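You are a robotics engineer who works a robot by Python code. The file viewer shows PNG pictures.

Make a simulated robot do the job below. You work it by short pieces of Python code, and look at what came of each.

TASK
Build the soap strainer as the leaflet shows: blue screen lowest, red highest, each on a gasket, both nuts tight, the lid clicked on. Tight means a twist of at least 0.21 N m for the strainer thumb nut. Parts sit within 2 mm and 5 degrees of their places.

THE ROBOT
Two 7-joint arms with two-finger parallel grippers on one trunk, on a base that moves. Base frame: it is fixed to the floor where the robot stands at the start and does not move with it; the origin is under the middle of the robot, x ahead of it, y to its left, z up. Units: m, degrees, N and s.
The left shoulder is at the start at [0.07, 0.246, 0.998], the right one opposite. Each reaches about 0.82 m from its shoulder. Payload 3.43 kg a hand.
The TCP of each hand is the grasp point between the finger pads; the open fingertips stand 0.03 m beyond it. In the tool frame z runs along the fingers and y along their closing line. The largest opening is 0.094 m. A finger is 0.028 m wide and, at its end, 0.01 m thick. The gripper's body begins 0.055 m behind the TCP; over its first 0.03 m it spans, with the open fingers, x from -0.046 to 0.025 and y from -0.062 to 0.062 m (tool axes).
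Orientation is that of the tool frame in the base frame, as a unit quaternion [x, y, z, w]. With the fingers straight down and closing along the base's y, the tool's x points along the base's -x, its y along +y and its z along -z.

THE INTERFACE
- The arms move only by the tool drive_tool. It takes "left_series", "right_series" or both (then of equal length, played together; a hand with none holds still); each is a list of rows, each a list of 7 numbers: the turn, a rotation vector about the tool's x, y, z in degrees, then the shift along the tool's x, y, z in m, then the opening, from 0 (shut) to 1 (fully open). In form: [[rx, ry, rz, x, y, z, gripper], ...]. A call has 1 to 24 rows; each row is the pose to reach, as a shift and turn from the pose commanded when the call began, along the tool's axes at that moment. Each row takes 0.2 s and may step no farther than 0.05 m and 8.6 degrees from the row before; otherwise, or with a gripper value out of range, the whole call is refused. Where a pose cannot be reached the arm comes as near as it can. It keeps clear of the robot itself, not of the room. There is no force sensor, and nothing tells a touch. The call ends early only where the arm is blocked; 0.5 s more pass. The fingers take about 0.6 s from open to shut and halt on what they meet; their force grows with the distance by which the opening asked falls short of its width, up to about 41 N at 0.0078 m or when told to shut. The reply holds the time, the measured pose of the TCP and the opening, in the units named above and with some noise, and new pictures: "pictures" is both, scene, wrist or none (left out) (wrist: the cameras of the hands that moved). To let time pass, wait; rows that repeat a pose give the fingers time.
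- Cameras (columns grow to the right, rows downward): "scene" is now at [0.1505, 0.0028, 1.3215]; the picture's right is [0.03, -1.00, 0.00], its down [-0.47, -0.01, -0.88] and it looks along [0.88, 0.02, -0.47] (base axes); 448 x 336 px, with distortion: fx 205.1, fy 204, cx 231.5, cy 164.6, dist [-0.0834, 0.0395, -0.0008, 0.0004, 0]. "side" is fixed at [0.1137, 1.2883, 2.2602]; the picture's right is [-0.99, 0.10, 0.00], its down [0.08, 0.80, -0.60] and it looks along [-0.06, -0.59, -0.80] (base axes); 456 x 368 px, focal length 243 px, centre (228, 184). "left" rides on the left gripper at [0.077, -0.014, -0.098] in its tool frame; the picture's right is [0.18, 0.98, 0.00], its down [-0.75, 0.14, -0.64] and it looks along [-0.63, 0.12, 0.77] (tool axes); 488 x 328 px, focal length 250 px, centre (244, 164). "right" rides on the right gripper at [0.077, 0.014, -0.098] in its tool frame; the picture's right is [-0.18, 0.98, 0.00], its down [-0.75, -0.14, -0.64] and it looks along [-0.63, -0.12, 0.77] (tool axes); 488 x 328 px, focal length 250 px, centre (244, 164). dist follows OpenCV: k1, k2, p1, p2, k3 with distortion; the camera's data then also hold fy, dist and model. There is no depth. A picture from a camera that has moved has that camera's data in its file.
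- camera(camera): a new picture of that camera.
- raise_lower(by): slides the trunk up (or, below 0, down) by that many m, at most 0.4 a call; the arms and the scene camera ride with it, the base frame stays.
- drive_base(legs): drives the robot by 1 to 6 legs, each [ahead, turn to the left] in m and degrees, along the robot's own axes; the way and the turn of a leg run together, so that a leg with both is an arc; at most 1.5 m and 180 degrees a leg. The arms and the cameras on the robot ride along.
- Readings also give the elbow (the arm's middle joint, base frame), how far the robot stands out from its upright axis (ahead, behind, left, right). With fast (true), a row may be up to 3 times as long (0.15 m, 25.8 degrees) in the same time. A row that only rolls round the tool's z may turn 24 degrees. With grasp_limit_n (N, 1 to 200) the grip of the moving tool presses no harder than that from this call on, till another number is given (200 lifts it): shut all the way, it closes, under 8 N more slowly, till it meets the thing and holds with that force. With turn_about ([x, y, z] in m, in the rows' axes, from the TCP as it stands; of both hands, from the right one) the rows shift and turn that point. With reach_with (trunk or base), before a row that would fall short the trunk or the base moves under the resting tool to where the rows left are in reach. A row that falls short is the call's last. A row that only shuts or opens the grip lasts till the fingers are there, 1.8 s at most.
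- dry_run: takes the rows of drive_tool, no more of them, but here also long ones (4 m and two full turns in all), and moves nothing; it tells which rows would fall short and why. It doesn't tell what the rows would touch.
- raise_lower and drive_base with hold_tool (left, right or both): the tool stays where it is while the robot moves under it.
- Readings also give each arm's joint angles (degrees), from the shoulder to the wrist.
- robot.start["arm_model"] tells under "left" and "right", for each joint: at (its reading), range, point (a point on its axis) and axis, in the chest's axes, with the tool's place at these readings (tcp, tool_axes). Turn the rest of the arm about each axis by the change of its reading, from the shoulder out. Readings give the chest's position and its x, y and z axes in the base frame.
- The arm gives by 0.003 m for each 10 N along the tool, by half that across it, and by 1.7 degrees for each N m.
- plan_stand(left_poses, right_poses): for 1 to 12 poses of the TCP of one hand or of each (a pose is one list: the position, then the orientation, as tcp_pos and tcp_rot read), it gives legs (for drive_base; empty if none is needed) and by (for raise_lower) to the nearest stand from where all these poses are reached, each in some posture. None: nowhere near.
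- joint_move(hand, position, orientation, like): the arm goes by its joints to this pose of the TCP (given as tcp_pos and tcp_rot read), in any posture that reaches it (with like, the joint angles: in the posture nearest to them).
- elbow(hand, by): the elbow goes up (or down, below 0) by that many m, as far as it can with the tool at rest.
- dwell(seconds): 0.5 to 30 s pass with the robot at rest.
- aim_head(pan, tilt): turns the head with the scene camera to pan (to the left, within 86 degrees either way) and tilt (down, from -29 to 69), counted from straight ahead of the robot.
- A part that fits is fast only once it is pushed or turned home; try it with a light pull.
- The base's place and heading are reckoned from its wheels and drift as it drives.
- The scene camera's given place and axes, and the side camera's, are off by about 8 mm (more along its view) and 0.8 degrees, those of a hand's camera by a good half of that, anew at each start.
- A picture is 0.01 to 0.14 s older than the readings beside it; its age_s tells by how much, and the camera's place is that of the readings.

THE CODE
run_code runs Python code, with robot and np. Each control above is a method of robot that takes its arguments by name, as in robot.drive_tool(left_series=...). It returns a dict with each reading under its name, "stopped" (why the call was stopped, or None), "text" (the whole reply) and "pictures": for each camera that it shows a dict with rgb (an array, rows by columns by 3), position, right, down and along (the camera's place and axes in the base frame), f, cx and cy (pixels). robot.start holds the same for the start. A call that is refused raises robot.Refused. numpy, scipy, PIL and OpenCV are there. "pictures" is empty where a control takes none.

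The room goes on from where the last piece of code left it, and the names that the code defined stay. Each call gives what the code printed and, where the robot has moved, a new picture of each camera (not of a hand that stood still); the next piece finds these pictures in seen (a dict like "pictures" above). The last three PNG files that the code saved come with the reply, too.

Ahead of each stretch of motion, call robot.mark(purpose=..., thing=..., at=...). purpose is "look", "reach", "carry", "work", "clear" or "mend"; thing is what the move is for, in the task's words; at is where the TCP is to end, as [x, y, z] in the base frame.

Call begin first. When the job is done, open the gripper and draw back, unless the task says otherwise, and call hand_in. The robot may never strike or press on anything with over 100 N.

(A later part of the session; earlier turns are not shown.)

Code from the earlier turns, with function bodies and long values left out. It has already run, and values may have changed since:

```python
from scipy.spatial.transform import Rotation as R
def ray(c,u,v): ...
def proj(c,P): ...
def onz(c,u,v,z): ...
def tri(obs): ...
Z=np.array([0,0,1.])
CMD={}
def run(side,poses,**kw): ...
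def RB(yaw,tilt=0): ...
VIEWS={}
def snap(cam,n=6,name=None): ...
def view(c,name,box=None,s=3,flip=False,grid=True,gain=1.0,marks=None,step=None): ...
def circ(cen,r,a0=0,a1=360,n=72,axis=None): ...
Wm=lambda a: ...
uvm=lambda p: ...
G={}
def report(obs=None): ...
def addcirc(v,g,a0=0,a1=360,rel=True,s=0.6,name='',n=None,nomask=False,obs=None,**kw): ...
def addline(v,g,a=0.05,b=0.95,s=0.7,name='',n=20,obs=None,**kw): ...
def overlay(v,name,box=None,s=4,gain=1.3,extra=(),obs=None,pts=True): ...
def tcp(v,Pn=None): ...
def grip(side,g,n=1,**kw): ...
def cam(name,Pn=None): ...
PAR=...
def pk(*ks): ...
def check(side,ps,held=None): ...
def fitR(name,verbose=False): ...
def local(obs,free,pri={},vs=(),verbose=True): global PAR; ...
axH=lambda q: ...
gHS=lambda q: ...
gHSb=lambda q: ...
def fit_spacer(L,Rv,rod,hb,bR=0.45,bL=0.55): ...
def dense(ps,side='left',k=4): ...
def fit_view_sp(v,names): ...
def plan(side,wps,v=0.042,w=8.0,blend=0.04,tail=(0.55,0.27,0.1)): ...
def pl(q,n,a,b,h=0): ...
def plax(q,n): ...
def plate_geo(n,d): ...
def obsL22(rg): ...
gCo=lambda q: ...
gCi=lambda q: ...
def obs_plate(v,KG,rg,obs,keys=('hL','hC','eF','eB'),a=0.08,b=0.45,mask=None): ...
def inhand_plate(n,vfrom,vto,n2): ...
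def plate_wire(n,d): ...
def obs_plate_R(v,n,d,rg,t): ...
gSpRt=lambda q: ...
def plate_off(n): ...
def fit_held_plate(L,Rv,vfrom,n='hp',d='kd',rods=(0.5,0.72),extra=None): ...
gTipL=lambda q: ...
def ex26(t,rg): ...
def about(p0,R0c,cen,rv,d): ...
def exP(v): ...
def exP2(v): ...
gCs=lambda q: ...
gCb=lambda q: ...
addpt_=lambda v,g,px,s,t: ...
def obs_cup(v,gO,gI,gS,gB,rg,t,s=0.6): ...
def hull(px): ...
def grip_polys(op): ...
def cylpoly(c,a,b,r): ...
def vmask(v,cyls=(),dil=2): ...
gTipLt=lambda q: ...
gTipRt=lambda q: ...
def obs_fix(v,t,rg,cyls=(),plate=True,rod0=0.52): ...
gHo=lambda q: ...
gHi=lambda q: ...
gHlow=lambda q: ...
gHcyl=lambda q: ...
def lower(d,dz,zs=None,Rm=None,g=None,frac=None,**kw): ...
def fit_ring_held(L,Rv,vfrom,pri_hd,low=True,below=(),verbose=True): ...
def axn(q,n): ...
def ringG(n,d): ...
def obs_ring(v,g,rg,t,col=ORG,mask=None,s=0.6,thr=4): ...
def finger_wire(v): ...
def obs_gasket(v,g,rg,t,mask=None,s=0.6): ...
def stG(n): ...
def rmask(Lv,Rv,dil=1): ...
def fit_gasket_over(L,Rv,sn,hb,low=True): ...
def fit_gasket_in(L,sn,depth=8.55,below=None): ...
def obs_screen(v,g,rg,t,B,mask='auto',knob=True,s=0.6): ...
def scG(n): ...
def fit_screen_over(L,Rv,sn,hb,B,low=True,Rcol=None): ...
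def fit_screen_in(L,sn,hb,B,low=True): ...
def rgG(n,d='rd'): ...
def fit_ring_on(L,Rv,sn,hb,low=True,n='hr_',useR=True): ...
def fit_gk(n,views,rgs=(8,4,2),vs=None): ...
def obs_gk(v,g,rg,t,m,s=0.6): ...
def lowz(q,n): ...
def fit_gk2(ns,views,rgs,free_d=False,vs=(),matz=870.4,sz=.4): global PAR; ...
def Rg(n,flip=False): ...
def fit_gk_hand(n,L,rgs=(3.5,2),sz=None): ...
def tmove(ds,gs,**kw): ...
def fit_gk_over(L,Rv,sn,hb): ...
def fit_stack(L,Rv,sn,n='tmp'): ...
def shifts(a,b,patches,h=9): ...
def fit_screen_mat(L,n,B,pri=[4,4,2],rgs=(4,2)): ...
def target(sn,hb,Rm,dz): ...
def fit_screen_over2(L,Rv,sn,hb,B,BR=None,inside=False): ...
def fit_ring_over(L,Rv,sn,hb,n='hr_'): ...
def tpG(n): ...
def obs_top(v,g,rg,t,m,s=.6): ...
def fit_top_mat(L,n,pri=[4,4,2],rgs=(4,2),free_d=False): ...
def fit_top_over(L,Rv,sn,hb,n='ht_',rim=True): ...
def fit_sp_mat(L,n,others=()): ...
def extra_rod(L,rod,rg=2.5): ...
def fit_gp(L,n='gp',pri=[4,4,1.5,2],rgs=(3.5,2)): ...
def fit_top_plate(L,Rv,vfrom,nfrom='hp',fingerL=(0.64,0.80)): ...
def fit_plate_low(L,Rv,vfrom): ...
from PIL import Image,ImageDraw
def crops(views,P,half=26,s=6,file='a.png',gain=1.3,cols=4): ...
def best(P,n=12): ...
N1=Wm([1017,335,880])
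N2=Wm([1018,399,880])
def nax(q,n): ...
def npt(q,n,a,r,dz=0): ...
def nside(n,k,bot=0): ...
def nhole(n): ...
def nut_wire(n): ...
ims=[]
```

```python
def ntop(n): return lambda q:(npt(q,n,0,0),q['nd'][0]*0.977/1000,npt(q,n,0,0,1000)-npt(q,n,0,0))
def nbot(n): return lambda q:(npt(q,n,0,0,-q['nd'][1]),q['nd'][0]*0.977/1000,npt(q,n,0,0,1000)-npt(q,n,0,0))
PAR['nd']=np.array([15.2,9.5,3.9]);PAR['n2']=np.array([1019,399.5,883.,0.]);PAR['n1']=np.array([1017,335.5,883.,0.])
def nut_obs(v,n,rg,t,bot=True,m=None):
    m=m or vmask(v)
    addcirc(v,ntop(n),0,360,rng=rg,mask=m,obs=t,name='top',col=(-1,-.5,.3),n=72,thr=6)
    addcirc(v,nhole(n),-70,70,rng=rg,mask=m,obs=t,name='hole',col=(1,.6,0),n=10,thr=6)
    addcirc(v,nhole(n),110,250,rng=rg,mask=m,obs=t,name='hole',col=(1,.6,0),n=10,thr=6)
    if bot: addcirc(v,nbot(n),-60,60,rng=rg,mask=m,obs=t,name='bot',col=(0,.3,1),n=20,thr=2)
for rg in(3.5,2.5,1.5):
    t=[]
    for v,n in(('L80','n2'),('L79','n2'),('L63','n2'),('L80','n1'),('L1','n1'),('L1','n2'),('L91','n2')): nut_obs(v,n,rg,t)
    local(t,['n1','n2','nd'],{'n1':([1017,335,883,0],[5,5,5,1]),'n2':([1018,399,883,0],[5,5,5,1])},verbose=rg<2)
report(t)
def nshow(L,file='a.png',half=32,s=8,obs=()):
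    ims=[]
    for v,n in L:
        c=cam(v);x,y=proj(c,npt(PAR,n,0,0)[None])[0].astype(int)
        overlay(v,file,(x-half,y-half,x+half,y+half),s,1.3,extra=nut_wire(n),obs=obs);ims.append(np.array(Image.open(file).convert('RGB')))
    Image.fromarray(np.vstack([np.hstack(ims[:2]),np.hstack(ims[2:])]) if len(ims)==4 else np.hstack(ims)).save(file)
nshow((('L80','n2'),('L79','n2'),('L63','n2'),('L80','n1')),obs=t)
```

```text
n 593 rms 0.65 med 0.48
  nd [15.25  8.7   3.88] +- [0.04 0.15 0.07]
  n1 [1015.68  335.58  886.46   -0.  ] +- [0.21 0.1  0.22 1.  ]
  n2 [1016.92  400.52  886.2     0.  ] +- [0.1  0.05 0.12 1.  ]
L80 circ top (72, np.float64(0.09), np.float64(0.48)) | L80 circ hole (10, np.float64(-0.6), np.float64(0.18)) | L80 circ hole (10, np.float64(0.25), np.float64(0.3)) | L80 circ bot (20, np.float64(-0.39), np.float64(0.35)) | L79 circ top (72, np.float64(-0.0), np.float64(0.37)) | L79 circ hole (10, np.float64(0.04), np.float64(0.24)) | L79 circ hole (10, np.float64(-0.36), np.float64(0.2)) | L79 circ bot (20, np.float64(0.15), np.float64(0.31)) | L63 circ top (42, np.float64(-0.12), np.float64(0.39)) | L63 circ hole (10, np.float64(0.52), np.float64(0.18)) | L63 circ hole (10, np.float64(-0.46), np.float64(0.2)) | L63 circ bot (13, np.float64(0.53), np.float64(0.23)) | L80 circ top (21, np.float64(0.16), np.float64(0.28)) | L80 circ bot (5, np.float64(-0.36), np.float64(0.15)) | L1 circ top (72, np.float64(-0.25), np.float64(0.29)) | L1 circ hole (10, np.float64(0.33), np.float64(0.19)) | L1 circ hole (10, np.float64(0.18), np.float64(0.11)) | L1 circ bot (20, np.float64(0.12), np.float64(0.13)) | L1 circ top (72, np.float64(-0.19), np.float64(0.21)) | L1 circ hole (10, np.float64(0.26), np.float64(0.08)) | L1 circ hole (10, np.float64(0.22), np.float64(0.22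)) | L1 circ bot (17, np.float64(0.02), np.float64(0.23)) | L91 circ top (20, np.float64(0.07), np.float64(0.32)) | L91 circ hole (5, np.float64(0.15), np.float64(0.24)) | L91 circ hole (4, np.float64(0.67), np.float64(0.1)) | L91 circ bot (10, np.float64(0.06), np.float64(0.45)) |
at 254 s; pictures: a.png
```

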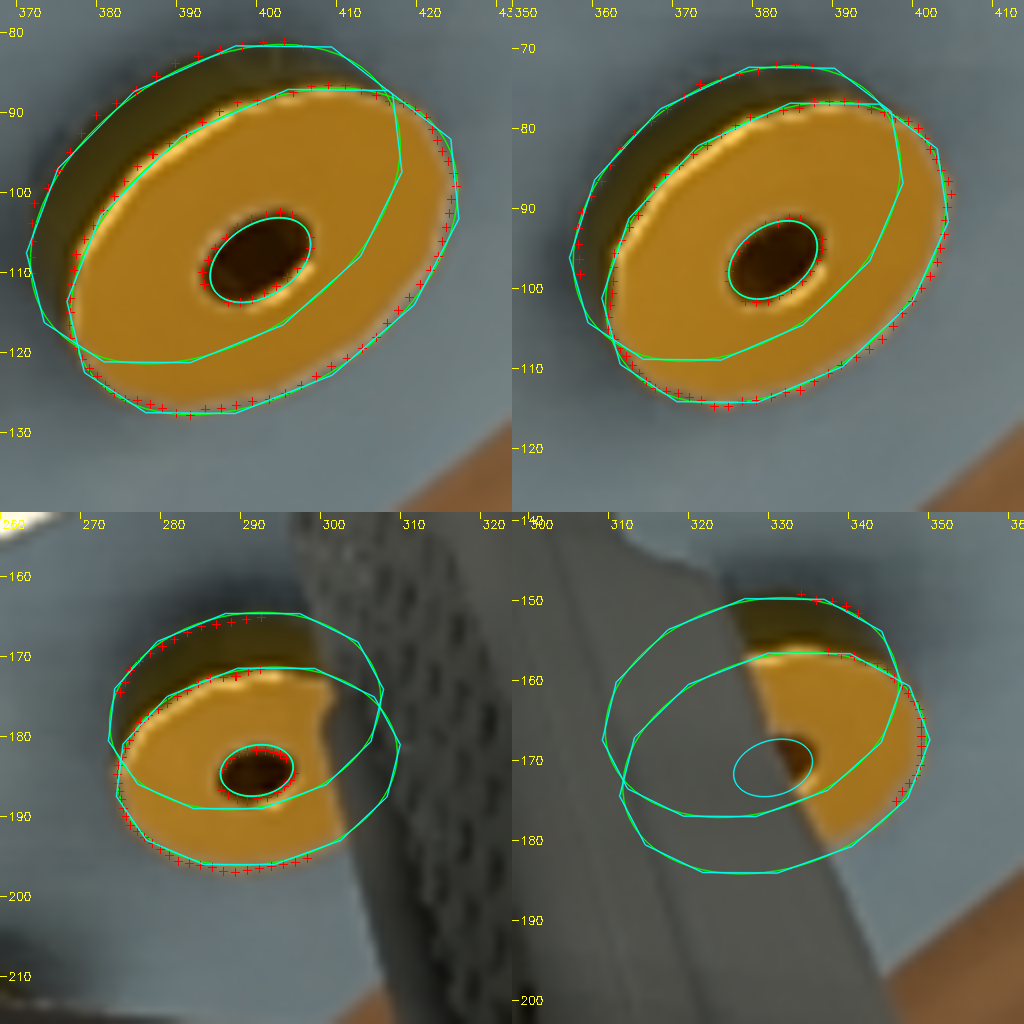

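```python
L=[]
for v,c in VIEWS.items():
    try: c=cam(v)
    except Exception: continue
    for n in('n1','n2'):
        P=npt(PAR,n,0,0,-8);d=P-c['position']
        if d@c['along']<0.02: continue
        x,y=proj(c,P[None])[0];H,W=c['rgb'].shape[:2]
        if 10<x<W-10 and 8<y<(H-8 if c['cam']!='left' else 190): L.append((round(np.degrees(np.arcsin(-d[2]/np.linalg.norm(d)))),round(np.linalg.norm(d)*1000),v,n))
print(sorted(L))
snap('scene',10,'S106')
crops(['S106'],npt(PAR,'n1',0,0,-8),20,12,'a.png',cols=1)
# leaflet icon
o,d=ray(cam('L102'),370,102);
for vv in ('L102',):
    o,d=ray(cam('L102'),370,102);o2,d2=ray(cam('L106'),373,108)
print([k for k in VIEWS if k[0]!='L' and k[0]!='R'])
```

```text
[(17, 771, 'R47', 'n2'), (17, 771, 'R58', 'n2'), (17, 771, 'R69', 'n2'), (17, 771, 'R90', 'n2'), (17, 772, 'R100', 'n2'), (17, 772, 'R101', 'n2'), (17, 772, 'R102', 'n2'), (17, 772, 'R103', 'n2'), (17, 772, 'R104', 'n2'), (17, 772, 'R105', 'n2'), (17, 772, 'R106', 'n2'), (17, 772, 'R11', 'n2'), (17, 772, 'R13', 'n2'), (17, 772, 'R14', 'n2'), (17, 772, 'R15', 'n2'), (17, 772, 'R17', 'n2'), (17, 772, 'R19', 'n2'), (17, 772, 'R20', 'n2'), (17, 772, 'R21', 'n2'), (17, 772, 'R22', 'n2'), (17, 772, 'R25', 'n2'), (17, 772, 'R26', 'n2'), (17, 772, 'R27', 'n2'), (17, 772, 'R28', 'n2'), (17, 772, 'R29', 'n2'), (17, 772, 'R30', 'n2'), (17, 772, 'R32', 'n2'), (17, 772, 'R33', 'n2'), (17, 772, 'R34', 'n2'), (17, 772, 'R35', 'n2'), (17, 772, 'R36', 'n2'), (17, 772, 'R37', 'n2'), (17, 772, 'R38', 'n2'), (17, 772, 'R39', 'n2'), (17, 772, 'R40', 'n2'), (17, 772, 'R41', 'n2'), (17, 772, 'R42', 'n2'), (17, 772, 'R44', 'n2'), (17, 772, 'R45', 'n2'), (17, 772, 'R46', 'n2'), (17, 772, 'R49', 'n2'), (17, 772, 'R50', 'n2'), (17, 772, 'R51', 'n2'), (17, 772, 'R52', 'n2'), (17, 772, 'R53', 'n2'),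 (17, 772, 'R55', 'n2'), (17, 772, 'R56', 'n2'), (17, 772, 'R57', 'n2'), (17, 772, 'R60', 'n2'), (17, 772, 'R61', 'n2'), (17, 772, 'R63', 'n2'), (17, 772, 'R65', 'n2'), (17, 772, 'R66', 'n2'), (17, 772, 'R67', 'n2'), (17, 772, 'R68', 'n2'), (17, 772, 'R71', 'n2'), (17, 772, 'R72', 'n2'), (17, 772, 'R73', 'n2'), (17, 772, 'R74', 'n2'), (17, 772, 'R76', 'n2'), (17, 772, 'R77', 'n2'), (17, 772, 'R79', 'n2'), (17, 772, 'R81', 'n2'), (17, 772, 'R82', 'n2'), (17, 772, 'R83', 'n2'), (17, 772, 'R84', 'n2'), (17, 772, 'R86', 'n2'), (17, 772, 'R87', 'n2'), (17, 772, 'R92', 'n2'), (17, 772, 'R95', 'n2'), (17, 772, 'R97', 'n2'), (17, 772, 'R98', 'n2'), (17, 773, 'R88', 'n2'), (17, 773, 'R99', 'n2'), (18, 721, 'R101', 'n1'), (18, 721, 'R102', 'n1'), (18, 721, 'R103', 'n1'), (18, 721, 'R104', 'n1'), (18, 721, 'R106', 'n1'), (18, 721, 'R11', 'n1'), (18, 721, 'R15', 'n1'), (18, 721, 'R17', 'n1'), (18, 721, 'R21', 'n1'), (18, 721, 'R22', 'n1'), (18, 721, 'R29', 'n1'), (18, 721, 'R30', 'n1'), (18, 721, 'R33', 'n1'), (18, 721, 'R34', 'n1'), (18, 721, 'R35', 'n1'), (18, 721, 'R36', 'n1'), (18, 721, 'R37', 'n1'), (18, 721, 'R38', 'n1'), (18, 721, 'R39', 'n1'), (18, 721, 'R40', 'n1'), (18, 721, 'R41', 'n1'), (18, 721, 'R42', 'n1'), (18, 721, 'R45', 'n1'), (18, 721, 'R47', 'n1'), (18, 721, 'R50', 'n1'), (18, 721, 'R51', 'n1'), (18, 721, 'R53', 'n1'), (18, 721, 'R55', 'n1'), (18, 721, 'R58', 'n1'), (18, 721, 'R61', 'n1'), (18, 721, 'R68', 'n1'), (18, 721, 'R69', 'n1'), (18, 721, 'R83', 'n1'), (18, 721, 'R84', 'n1'), (18, 721, 'R90', 'n1'), (18, 721, 'R95', 'n1'), (18, 722, 'R100', 'n1'), (18, 722, 'R105', 'n1'), (18, 722, 'R13', 'n1'), (18, 722, 'R14', 'n1'), (18, 722, 'R19', 'n1'), (18, 722, 'R20', 'n1'), (18, 722, 'R25', 'n1'), (18, 722, 'R26', 'n1'), (18, 722, 'R27', 'n1'), (18, 722, 'R28',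 'n1'), (18, 722, 'R32', 'n1'), (18, 722, 'R44', 'n1'), (18, 722, 'R46', 'n1'), (18, 722, 'R49', 'n1'), (18, 722, 'R52', 'n1'), (18, 722, 'R56', 'n1'), (18, 722, 'R57', 'n1'), (18, 722, 'R60', 'n1'), (18, 722, 'R63', 'n1'), (18, 722, 'R65', 'n1'), (18, 722, 'R66', 'n1'), (18, 722, 'R67', 'n1'), (18, 722, 'R71', 'n1'), (18, 722, 'R72', 'n1'), (18, 722, 'R73', 'n1'), (18, 722, 'R74', 'n1'), (18, 722, 'R76', 'n1'), (18, 722, 'R77', 'n1'), (18, 722, 'R79', 'n1'), (18, 722, 'R81', 'n1'), (18, 722, 'R82', 'n1'), (18, 722, 'R86', 'n1'), (18, 722, 'R87', 'n1'), (18, 722, 'R88', 'n1'), (18, 722, 'R92', 'n1'), (18, 722, 'R97', 'n1'), (18, 722, 'R98', 'n1'), (18, 723, 'R99', 'n1'), (33, 801, 'S1', 'n2'), (35, 776, 'S1', 'n1'), (42, 553, 'L1', 'n2'), (42, 553, 'L2', 'n2'), (42, 904, 'S2', 'n2'), (42, 906, 'S4', 'n2'), (42, 906, 'S7', 'n2'), (43, 276, 'L91', 'n2'), (43, 882, 'S2', 'n1'), (44, 884, 'S4', 'n1'), (44, 884, 'S7', 'n1'), (45, 523, 'L2', 'n1'), (45, 524, 'L1', 'n1'), (46, 219, 'L80', 'n1'), (46, 225, 'L63', 'n2'), (46, 308, 'L84', 'n1'), (46, 960, 'S38', 'n2'), (46, 961, 'S10', 'n2'), (47, 940, 'S38', 'n1'), (47, 941, 'S10', 'n1'), (48, 299, 'L90', 'n2'), (50, 206, 'L80', 'n2'), (50, 238, 'L79', 'n1'), (52, 241, 'L85', 'n2'), (54, 225, 'L79', 'n2'), (56, 268, 'L84', 'n2')]
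['S1', 'S2', 'S4', 'S7', 'S10', 'S38', 'S106']
at 254 s; pictures: a.png
```

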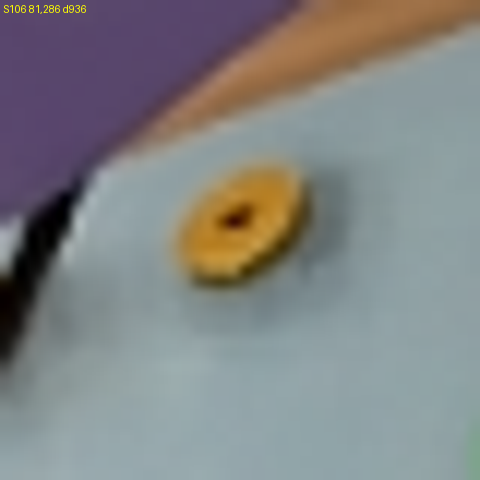

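```python
c=cam('R106');print(proj(c,np.array([npt(PAR,'n1',0,0),npt(PAR,'n2',0,0),npt(PAR,'n1',0,0,-16)])))
x,y=proj(c,npt(PAR,'n1',0,0,-8)[None])[0].astype(int)
ws=[circ(npt(PAR,n,0,0,dz),r) for n in('n1','n2') for dz,r in((0,.015),(-9,.015),(-15.8,.008))]
overlay('R106','a.png',(x-25,y-20,x+35,y+20),16,1.3,extra=ws,obs=[])
view(c,'b.png',(x-25,y-20,x+35,y+20),16,gain=1.4)
# best views of the leaflet's nut icon
P=tri([(cam('L102'),370,102),(cam('L106'),373.5,108)])
print(P)
```

```text
[[314.9576  87.4906]
 [330.3743  89.5574]
 [314.0146  81.6507]]
(array([ 1.1518, -0.4986,  0.5926]), [0.0022, 0.0022])
at 254 s; pictures: a.png, b.png
```

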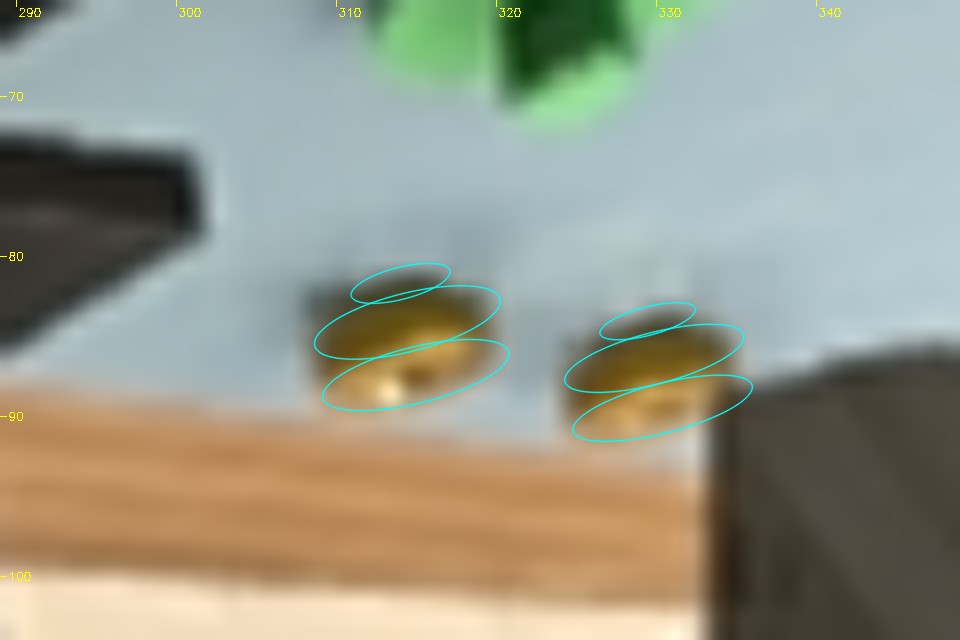

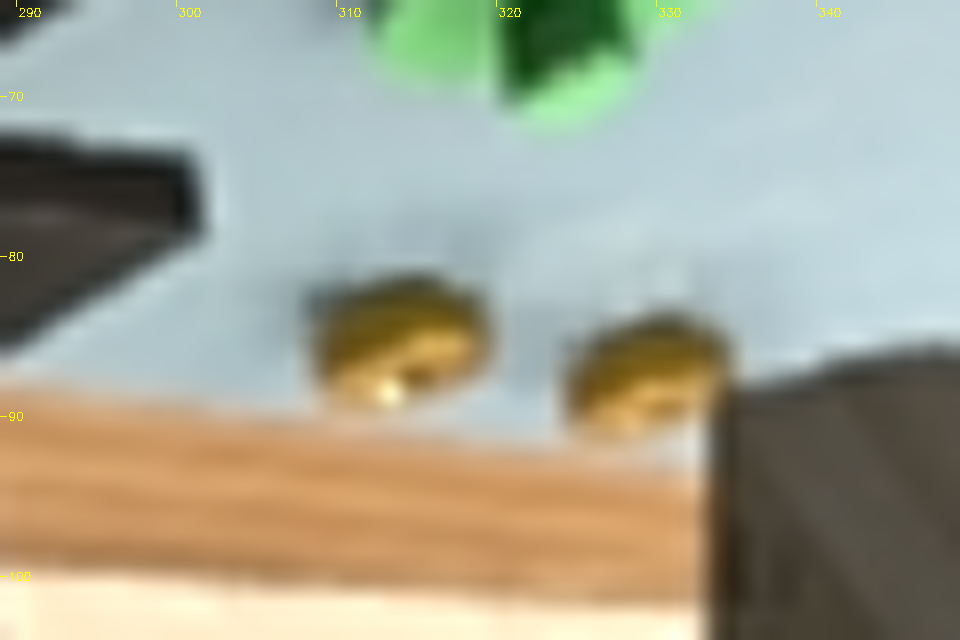

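```python
p0,Rc=CMD['left']
pu=p0+Wm([2,3,42])
robot.mark(purpose='clear',thing='grey plate',at=list(map(float,pu)))
ps=[(p0,Rc,0.68),(p0,Rc,0.74)]+[(p0+Wm(d),Rc,0.74) for d in([0,0,6],[0,0,18],[0.5,1,31],[1.5,2.5,39],[2,3,42])]
r=run('left',ps)
snap('left',6,'L107');snap('right',6,'R107');fitR('R107')
view(VIEWS['R107'],'a.png',(170,100,330,210),6)
view(VIEWS['L107'],'b.png',(120,0,380,210),4)
```

```text
left t 255.6 uvz [0.8607 0.0044 1.131 ] err mm [-0.  -2.5  2.6] rot err [-0.37 -0.28 -0.01] open 0.0698 q [83.7, 33.5, 111.8, 84.5, -44.2, -139.6, 46.5] chest z 1.2407
at 256 s; pictures: scene, left, side, a.png, b.png
```

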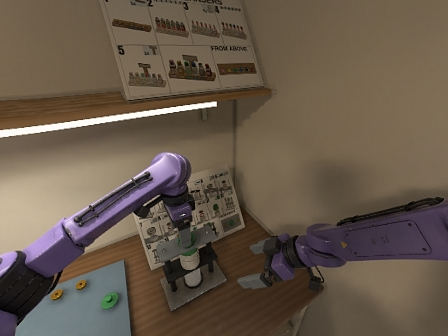

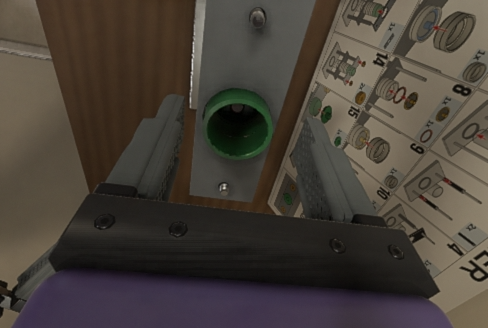

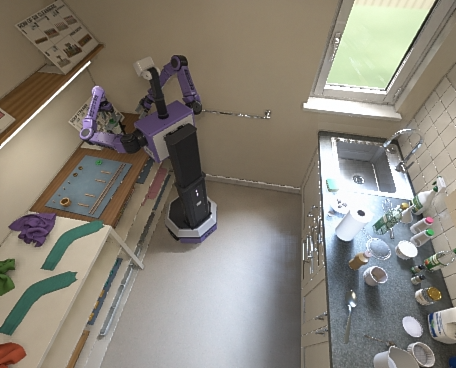

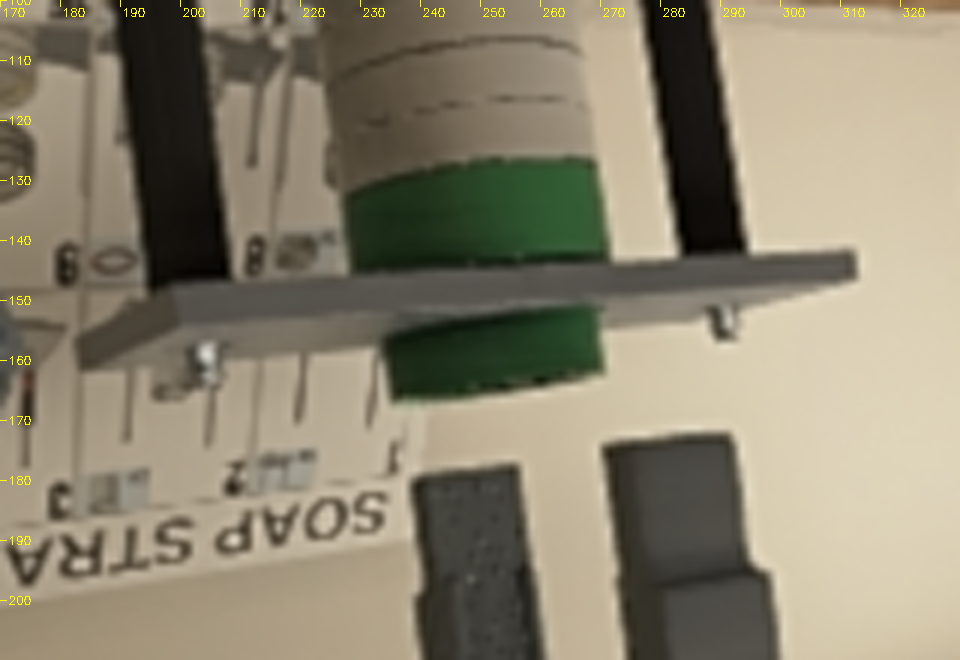

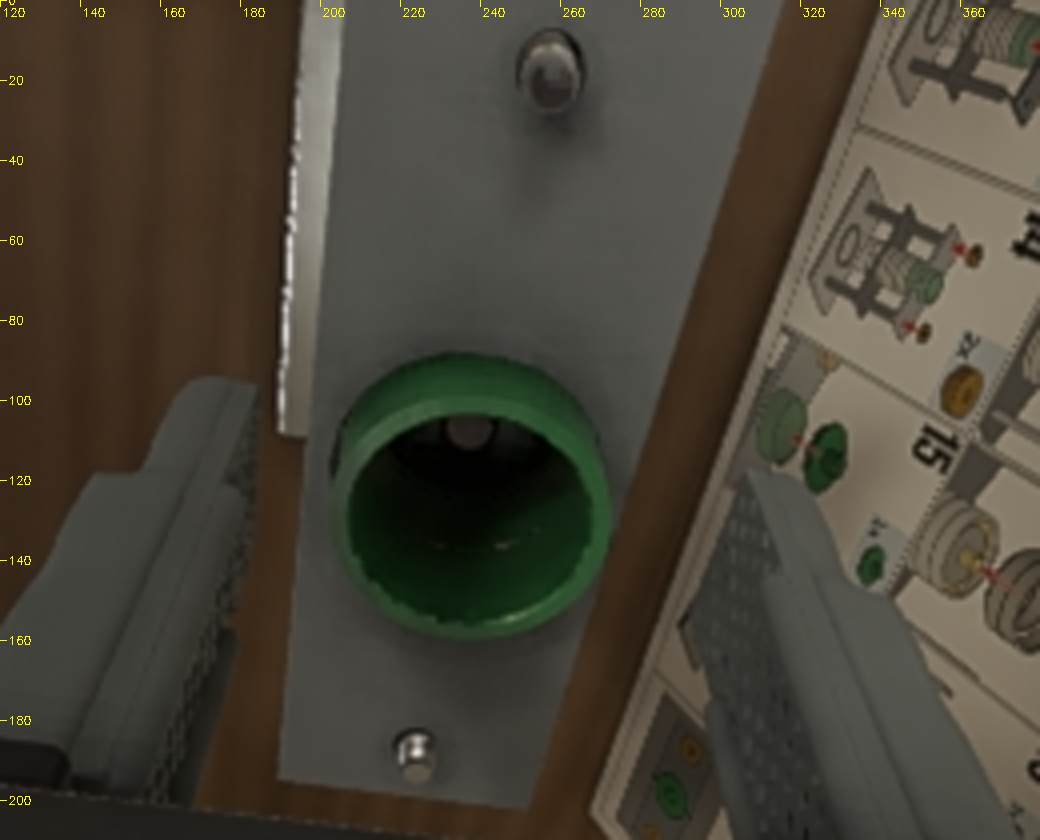

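```python
PAR['gp']=PAR['hp'].copy();PAR['gp'][2]=1069;PAR['gp'][4:]=0
def plate_obs(L,Rv,n,rg,t,m=None):
    d='pd';a=lambda q:q[d][0];b=lambda q:q[d][1];th_=lambda q:q[d][4]
    if L:
        m=m or vmask(L);HG=plate_geo(n,'pd')
        addline(L,HG['eB'],0.02,0.98,rng=rg,mask=m,name='eB',obs=t,n=30);addline(L,HG['eF'],0.55,0.98,rng=rg,mask=m,name='eF',obs=t)
        addline(L,HG['eF'],0.02,0.38,rng=rg,mask=m,name='eF',obs=t)
        addline(L,lambda q:(pl(q,n,-a(q),-b(q),0),pl(q,n,a(q),-b(q),0)),0.1,0.9,rng=rg,mask=m,obs=t,n=10,name='eR')
    if Rv:
        addline(Rv,lambda q:(pl(q,n,a(q),-b(q),0),pl(q,n,a(q),-b(q),-th_(q))),0.3,0.7,rng=rg,obs=t,n=4,name='cBR',s=0.5)
        addline(Rv,lambda q:(pl(q,n,-a(q),b(q),0),pl(q,n,-a(q),b(q),-th_(q))),0.3,0.7,rng=rg,obs=t,n=4,name='cFL',s=0.5)
        addline(Rv,lambda q:(pl(q,n,-a(q),-b(q),-th_(q)),pl(q,n,-a(q),b(q),-th_(q))),0.09,0.22,rng=rg,obs=t,n=10,name='botF')
        addline(Rv,lambda q:(pl(q,n,-a(q),-b(q),-th_(q)),pl(q,n,-a(q),b(q),-th_(q))),0.84,0.97,rng=rg,obs=t,n=8,name='botF')
        addline(Rv,lambda q:(pl(q,n,-a(q),-b(q),-th_(q)),pl(q,n,a(q),-b(q),-th_(q))),0.1,0.9,rng=rg,obs=t,n=8,name='botR')
        addline(Rv,lambda q:(pl(q,n,a(q),-b(q),0),pl(q,n,a(q),b(q),0)),0.02,0.12,rng=rg,obs=t,n=6,name='topB')
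g0=PAR['gp'].copy()
for rg in(2.5,1.5):
    t=[];plate_obs('L107','R107','gp',rg,t);m=vmask('L107')
    addline('L107',lambda q:(G['pFL'](q),G['pFR'](q)),0.02,0.98,rng=rg,mask=lambda px:m(px)&(px[:,1]<105),obs=t,name='baseF',n=40,s=1.5)
    local(t,['gp'],{'gp':(g0,[3,3,3,1,1,1])},vs=['L107'],verbose=rg<2)
report(t);plate_off('gp')
ex=[circ(G[k](PAR),.00285) for k in('rLt','rRt')]+[circ(G[k](PAR)-Z*0.0085,.004) for k in('rLt','rRt')]
overlay('R107','a.png',(170,120,330,180),6,1.3,obs=t,extra=ex)
overlay('L107','b.png',(160,0,330,210),5,1.5,obs=t,extra=ex)
```

```text
n 151 rms 0.49 med 0.22
  gp [ 860.09   -7.77 1068.98    1.88    0.17   -0.78] +- [0.32 0.32 0.26 0.12 0.17 0.46]
  dL107 [-0.01 -0.79 -0.19  0.13  0.05  0.01] +- [0.44 0.7  0.47 0.16 0.08 0.09]
L107 line eB (30, np.float64(0.05), np.float64(0.3)) | L107 line eF (20, np.float64(0.08), np.float64(0.17)) | L107 line eF (16, np.float64(-0.17), np.float64(0.13)) | L107 line eR (10, np.float64(0.11), np.float64(0.2)) | R107 line cBR (4, np.float64(0.16), np.float64(0.07)) | R107 line cFL (4, np.float64(0.13), np.float64(0.05)) | R107 line botF (10, np.float64(-0.24), np.float64(0.63)) | R107 line botF (8, np.float64(0.16), np.float64(0.08)) | R107 line botR (8, np.float64(0.29), np.float64(0.33)) | R107 line topB (5, np.float64(0.4), np.float64(0.66)) | L107 line baseF (24, np.float64(0.15), np.float64(0.3)) | 
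hole-tip L [  1.05   0.62 -15.73] R [ -0.4    0.57 -16.13]
at 256 s; pictures: a.png, b.png
```

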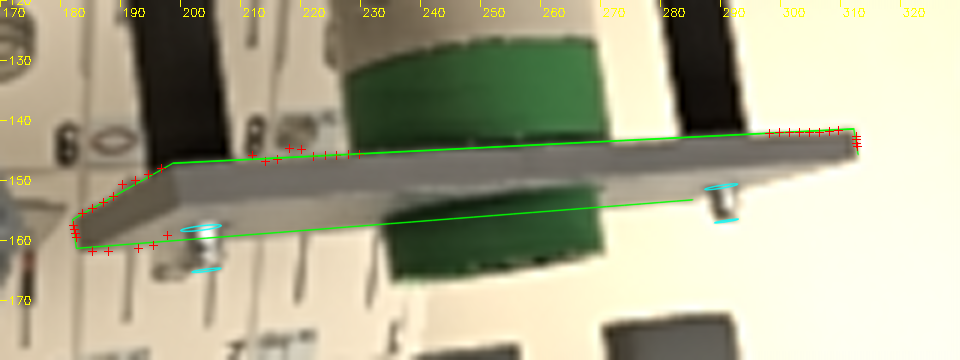

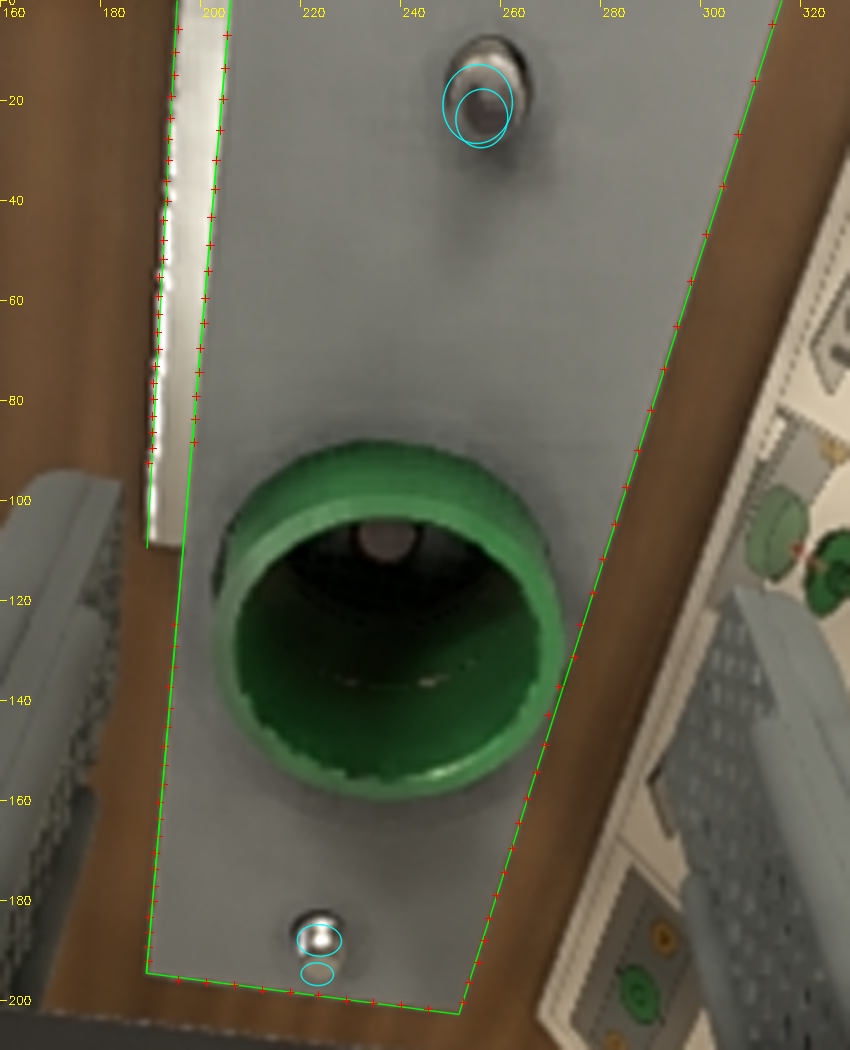

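```python
def nphase(v,n,t,names=('top',)):
    c=cam(v);x=PAR[n];A=[];Rr=[]
    for o in t:
        if o[0]==v and o[5] in names and np.linalg.norm(o[2](PAR)[0][:2]-npt(PAR,n,0,0)[:2])<2e-3:
            z=o[2](PAR)[0][2]
            for px in o[3]:
                d=uvm(onz(c,px[0],px[1],z))-x[:3];A.append(np.arctan2(d[1],d[0]));Rr.append(np.hypot(d[0],d[1]))
    A=np.array(A);Rr=np.array(Rr)
    B=np.c_[np.ones_like(A),np.cos(A),np.sin(A),np.cos(2*A),np.sin(2*A)]
    out={}
    for N in(8,10,12,14,16):
        M=np.c_[B,np.cos(N*A),np.sin(N*A)];co=np.linalg.lstsq(M,Rr,rcond=None)[0]
        out[N]=(round(np.hypot(*co[-2:]),2),round((np.degrees(np.arctan2(co[-1],co[-2]))/N+180/N)%(360/N),1))
    return len(A),out
t=[]
for v,n in(('L80','n2'),('L79','n2'),('L63','n2'),('L80','n1'),('L1','n1'),('L2','n1')):
    t=[];addcirc(v,ntop(n),0,360,rng=1.8,mask=vmask(v,dil=1),obs=t,name='top',col=(-1,-.8,-.1),n=144,thr=5);print(v,n,nphase(v,n,t))
hov=Wm([1015.7+1,335.6+1,945])
ps=plan('left',[(Wm([885,120,1132]),RB(-62),0.68),(Wm([1005,320,1010]),RB(-5),0.56),(hov,RB(0),0.55)],blend=[0.06,0.05])
check('left',ps)
```

```text
L80 n2 (144, {8: (np.float64(0.01), np.float64(7.5)), 10: (np.float64(0.03), np.float64(31.2)), 12: (np.float64(0.18), np.float64(14.5)), 14: (np.float64(0.03), np.float64(7.5)), 16: (np.float64(0.02), np.float64(11.4))})
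L79 n2 (144, {8: (np.float64(0.01), np.float64(22.8)), 10: (np.float64(0.03), np.float64(2.7)), 12: (np.float64(0.2), np.float64(14.0)), 14: (np.float64(0.03), np.float64(11.9)), 16: (np.float64(0.02), np.float64(22.4))})
L63 n2 (87, {8: (np.float64(0.06), np.float64(41.9)), 10: (np.float64(0.06), np.float64(26.0)), 12: (np.float64(0.19), np.float64(15.6)), 14: (np.float64(0.08), np.float64(6.1)), 16: (np.float64(0.05), np.float64(20.9))})
L80 n1 (46, {8: (np.float64(0.08), np.float64(13.4)), 10: (np.float64(0.1), np.float64(7.3)), 12: (np.float64(0.19), np.float64(15.8)), 14: (np.float64(0.07), np.float64(21.5)), 16: (np.float64(0.07), np.float64(17.4))})
L1 n1 (127, {8: (np.float64(0.04), np.float64(14.3)), 10: (np.float64(0.01), np.float64(25.3)), 12: (np.float64(0.1), np.float64(13.5)), 14: (np.float64(0.04), np.float64(14.1)), 16: (np.float64(0.04), np.float64(16.7))})
L2 n1 (132, {8: (np.float64(0.24), np.float64(2.1)), 10: (np.float64(0.09), np.float64(1.4)), 12: (np.float64(0.11), np.float64(14.3)), 14: (np.float64(0.06), np.float64(13.4)), 16: (np.float64(0.05), np.float64(15.4))})
elbow low [ 724.  491. 1190.] elbow end [ 724.  491. 1190.] q end [ 62.  70. 110.  72. -67. -97.  63.] rods (np.float64(17.6), 2, 'L', 6)
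15 rows; every row is in reach
at 256 s; pictures: scene, side
```

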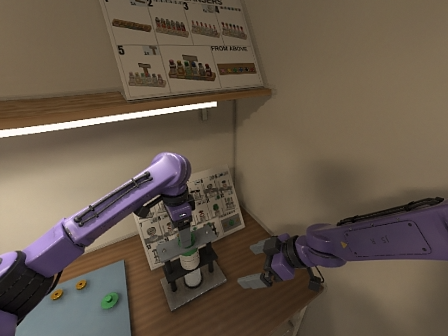

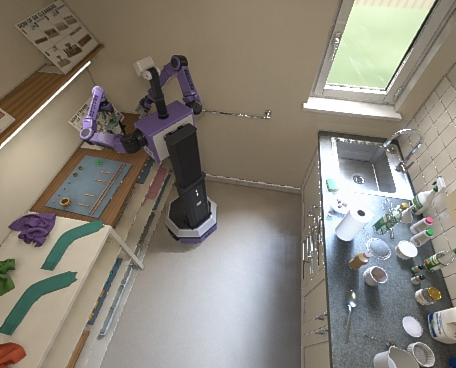

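```python
PAR['n1'][3]=14.7;PAR['n2'][3]=14.5
hov=Wm([1015.7+1,335.6+1,935])
ps=plan('left',[(Wm([885,120,1132]),RB(-58),0.68),(Wm([1005,320,1010]),RB(8),0.56),(hov,RB(14.7),0.55)],blend=[0.06,0.05])
check('left',ps)
robot.mark(purpose='reach',thing='first brass thumb nut',at=list(map(float,Wm([1016.7,336.6,903]))))
r=run('left',ps)
snap('left',6,'L108');snap('right',4,'R108')
nshow([('L108','n1')],half=45,s=10)
```

```text
elbow low [ 725.  490. 1191.] elbow end [ 725.  490. 1191.] q end [ 63.  69. 107.  71. -68. -95.  76.] rods (np.float64(18.0), 2, 'L', 6)
17 rows; every row is in reach
left t 259.5 uvz [1.0163 0.3343 0.9364] err mm [-0.4 -2.3  1.4] rot err [-0.34  0.12  0.31] open 0.0521 q [66.3, 70.0, 103.0, 72.0, -66.2, -94.0, 76.4] chest z 1.2399
at 259 s; pictures: scene, left, side, a.png
```

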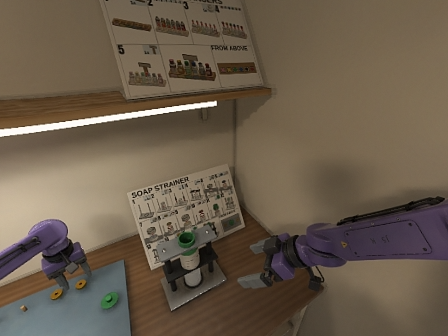

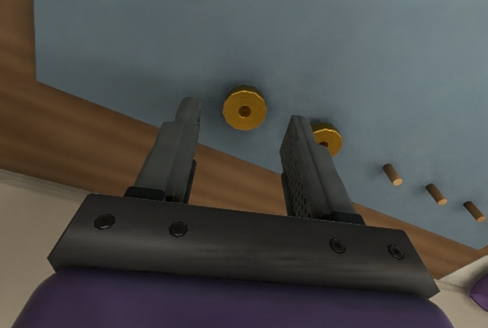

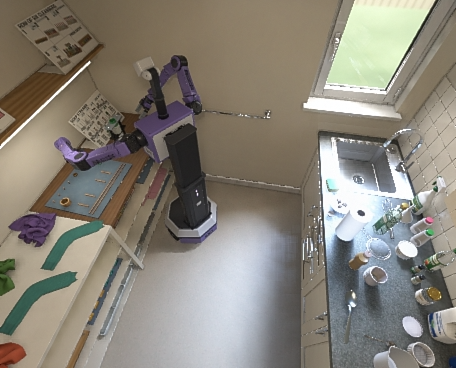

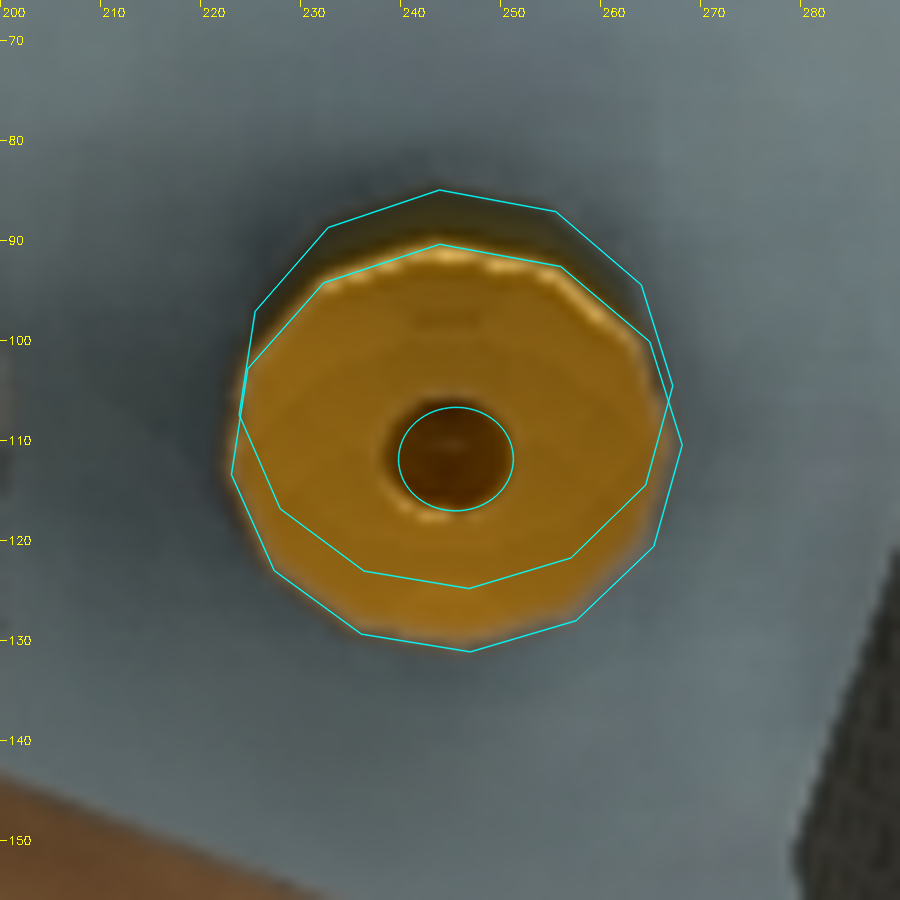

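```python
def nut_poly(v,n,rg,t,m=None,bot=True,hole=True,col=(-1,-.8,-.1),ks=range(12)):
    m=m or vmask(v,dil=1)
    for k in ks: addline(v,nside(n,k),0.2,0.8,rng=rg,mask=m,obs=t,name='s',col=col,n=5,thr=5)
    if hole: addcirc(v,nhole(n),0,360,rng=rg,mask=m,obs=t,name='hole',col=(1,.8,0),n=20,thr=5,s=1.0)
def intool(v,P):
    p,Rt=tcp(v);return (P-p)@Rt*1000
for rg in(2.,1.3):
    t=[]
    for v,n in(('L108','n1'),('L108','n2'),('L80','n2'),('L79','n2'),('L63','n2'),('L80','n1')): nut_poly(v,n,rg,t)
    local(t,['n1','n2','nd'],{'nd':(PAR['nd'],[1,.01,1])},vs=['L108','L80','L79','L63'],verbose=rg<2)
print(intool('L108',npt(PAR,'n1',0,0)),uvm(tcp('L108')[0]-CMD['left'][0]))
overlay('L108','a.png',(200,70,360,170),6,1.3,obs=t)
```

```text
n 363 rms 0.25 med 0.18
  dL63 [ 0.11 -0.27  0.09  0.04  0.01 -0.01] +- [0.44 0.49 0.55 0.09 0.08 0.09]
  nd [15.23  8.7   4.06] +- [0.08 0.01 0.09]
  n1 [1015.99  335.31  886.08   14.74] +- [0.6  0.45 0.83 2.01]
  n2 [1016.7   400.36  886.27   14.34] +- [0.6  0.36 0.79 1.48]
  dL108 [ 0.1   0.22 -0.09 -0.01  0.    0.  ] +- [0.53 0.4  0.45 0.08 0.09 0.09]
  dL80 [ 0.01  0.2  -0.05 -0.01 -0.    0.  ] +- [0.4  0.41 0.46 0.08 0.08 0.09]
  dL79 [-0.26 -0.01  0.18  0.   -0.04 -0.01] +- [0.45 0.4  0.52 0.08 0.09 0.09]
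[-1.182   1.5332 51.5113] [-1.3696 -2.7783  2.6024]
at 259 s; pictures: a.png
```

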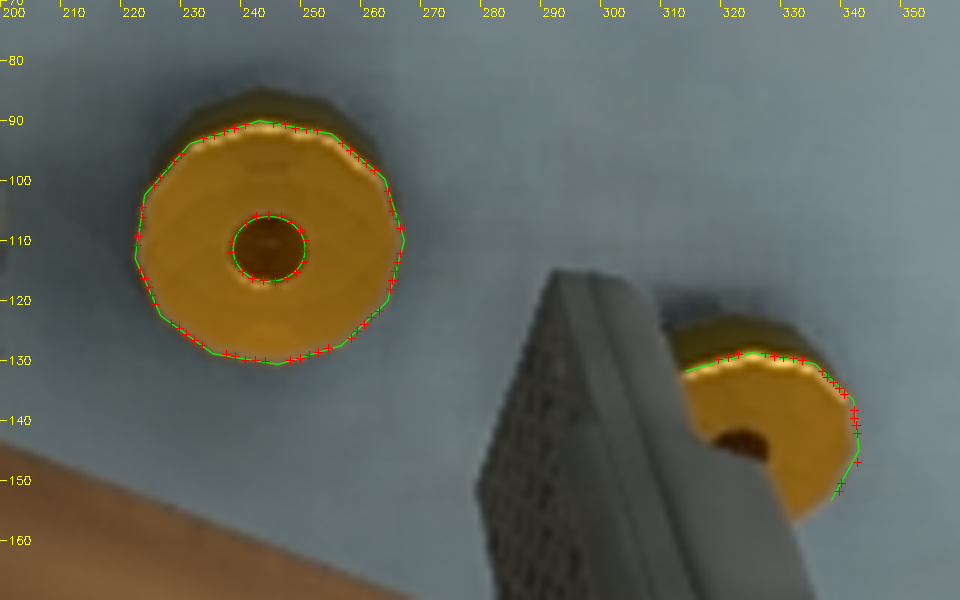

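```python
d=np.array([-1.0,1.4,32.6])
r=tmove([d*[0.7,0.7,0.3],d*[1,1,0.68],d*[1,1,0.92],d],[0.52,0.48,0.45,0.43])
r=grip('left',0.0,grasp_limit_n=15)
snap('left',6,'L109')
print(intool('L109',npt(PAR,'n1',0,0)))
nshow([('L109','n1')],half=55,s=8)
```

```text
left t 260.9 uvz [1.0176 0.3371 0.9054] err mm [ 0.3 -1.2  3. ] rot err [ 0.11 -0.12  0.19] open 0.0407 q [59.8, 67.2, 107.1, 68.3, -70.1, -90.2, 73.6] chest z 1.2436
left t 262.5 uvz [1.0172 0.3365 0.9057] err mm [-0.1 -1.7  3.3] rot err [ 0.11 -0.    0.19] open 0.0286 q [59.9, 67.2, 106.9, 68.4, -70.0, -90.2, 73.7] chest z 1.2436
[ 0.0399 -0.805  20.9205]
at 263 s; pictures: scene, left, side, a.png
```

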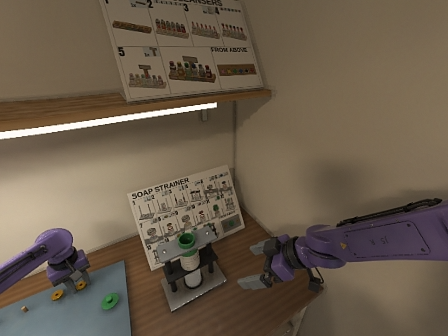

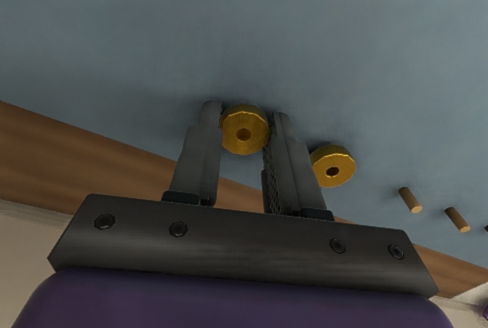

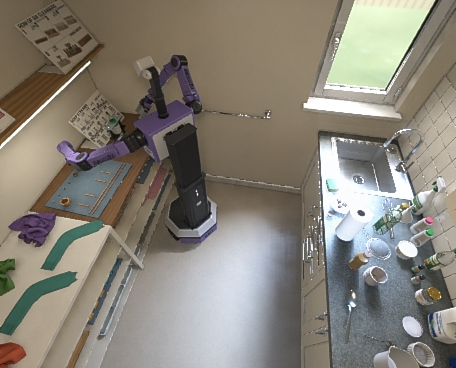

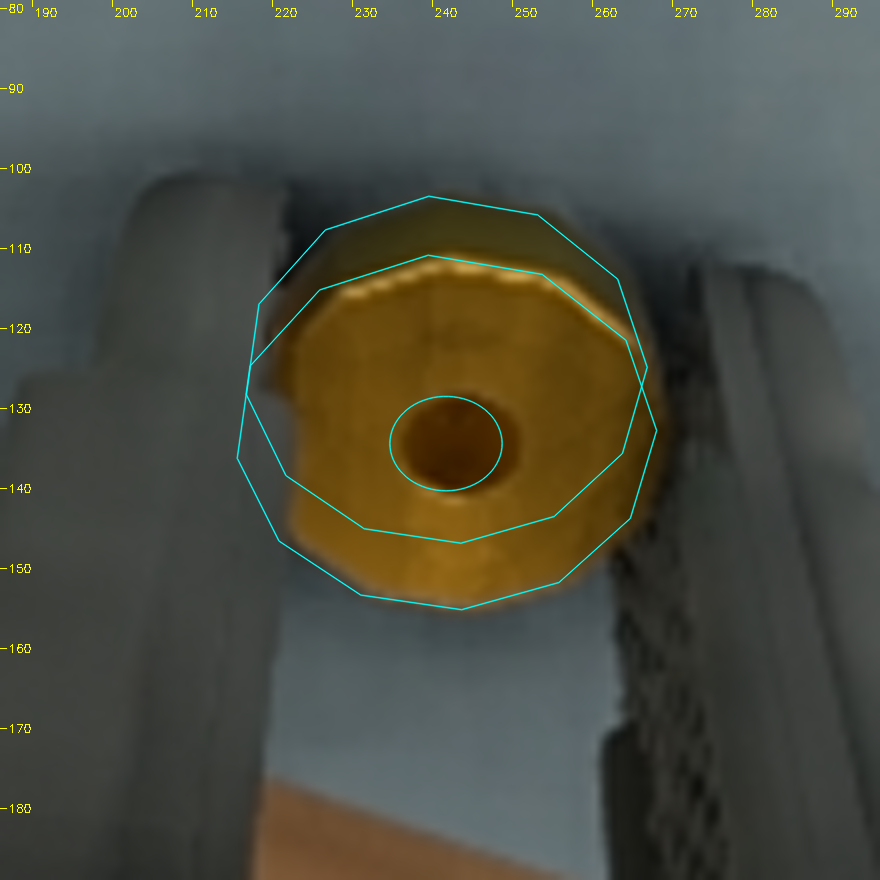

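```python
for rg in(2.5,1.3):
    t=[];nut_poly('L109','n1',rg,t,m=lambda px:(px[:,0]>226)&(px[:,0]<261));nut_poly('L109','n2',rg,t)
    local(t,['n1'],{'n1':(PAR['n1'],[3,3,.3,5])},vs=['L109'],verbose=rg<2)
hn=intool('L109',npt(PAR,'n1',0,0));print(hn)
p0,Rc=CMD['left'];tR=uvm(G['rRt'](PAR));print(tR)
for y in(20,30,40):
    ps=plan('left',[(p0+Z*0.05,Rc,0.0),(Wm([940,130,1140]),RB(y-3),0.0),(Wm([tR[0]+8,tR[1]+25,1140]),RB(y),0.0),(Wm([tR[0]+0.3,tR[1]+0.5,1121]),RB(y),0.0)],blend=[0.04,0.06,0.02])
    print(y);check('left',ps,15)
```

```text
n 115 rms 0.28 med 0.18
  n1 [1015.58  335.75  886.08   14.37] +- [0.25 0.34 0.28 2.54]
  dL109 [-0.47 -0.21  0.51  0.03 -0.06 -0.01] +- [0.4  0.27 0.59 0.09 0.11 0.09]
[ 0.5308  0.3114 20.3542]
[ 862.8063  -76.3033 1078.9082]
20
elbow low [ 726.  487. 1189.] elbow end [ 764.  240. 1256.] q end [  92.   20.   99.   66.  -50. -124.  141.] rods (np.float64(14.9), 14, 'R', 6)
16 rows; every row is in reach
30
elbow low [ 726.  487. 1189.] elbow end [ 764.  241. 1258.] q end [  92.   20.   99.   66.  -49. -123.  150.] rods (np.float64(15.0), 15, 'R', 6)
16 rows; every row is in reach
40
elbow low [ 726.  487. 1189.] elbow end [ 764.  241. 1260.] q end [  92.   20.   98.   66.  -49. -123.  160.] rods (np.float64(15.1), 15, 'R', 6)
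16 rows; every row is in reach
at 263 s; pictures: scene, side
```

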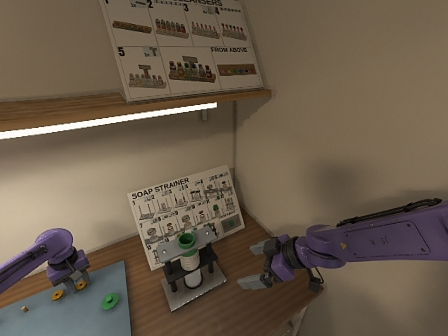

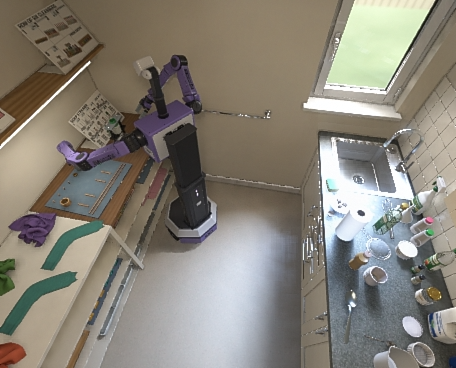

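```python
y=35
tgt=Wm([tR[0]+0.7,tR[1]+0.8,1121])
ps=plan('left',[(p0+Z*0.05,Rc,0.0),(Wm([940,130,1140]),RB(y-3),0.0),(Wm([tR[0]+8,tR[1]+25,1140]),RB(y),0.0),(tgt,RB(y),0.0)],blend=[0.04,0.06,0.02])
robot.mark(purpose='carry',thing='first brass thumb nut',at=list(map(float,Wm([tR[0],tR[1],1106]))))
r=run('left',ps)
snap('left',6,'L110');snap('right',6,'R110');fitR('R110')
print(uvm(tcp('L110')[0]),uvm(tcp('L110')[0]-CMD['left'][0]))
view(VIEWS['R110'],'a.png',(165,135,255,205),11,gain=1.3)
view(VIEWS['L110'],'b.png',(150,40,370,210),4.5,gain=1.4)
```

```text
left t 266.2 uvz [ 0.8629 -0.0768  1.1248] err mm [-0.6 -1.3  3.8] rot err [-0.15  0.21  0.13] open 0.0286 q [93.7, 19.5, 97.2, 65.3, -47.7, -122.8, 155.4] chest z 1.241
[ 861.5746  -78.3926 1125.7363] [-1.9317 -2.8893  4.7363]
at 266 s; pictures: scene, left, side, a.png, b.png
```

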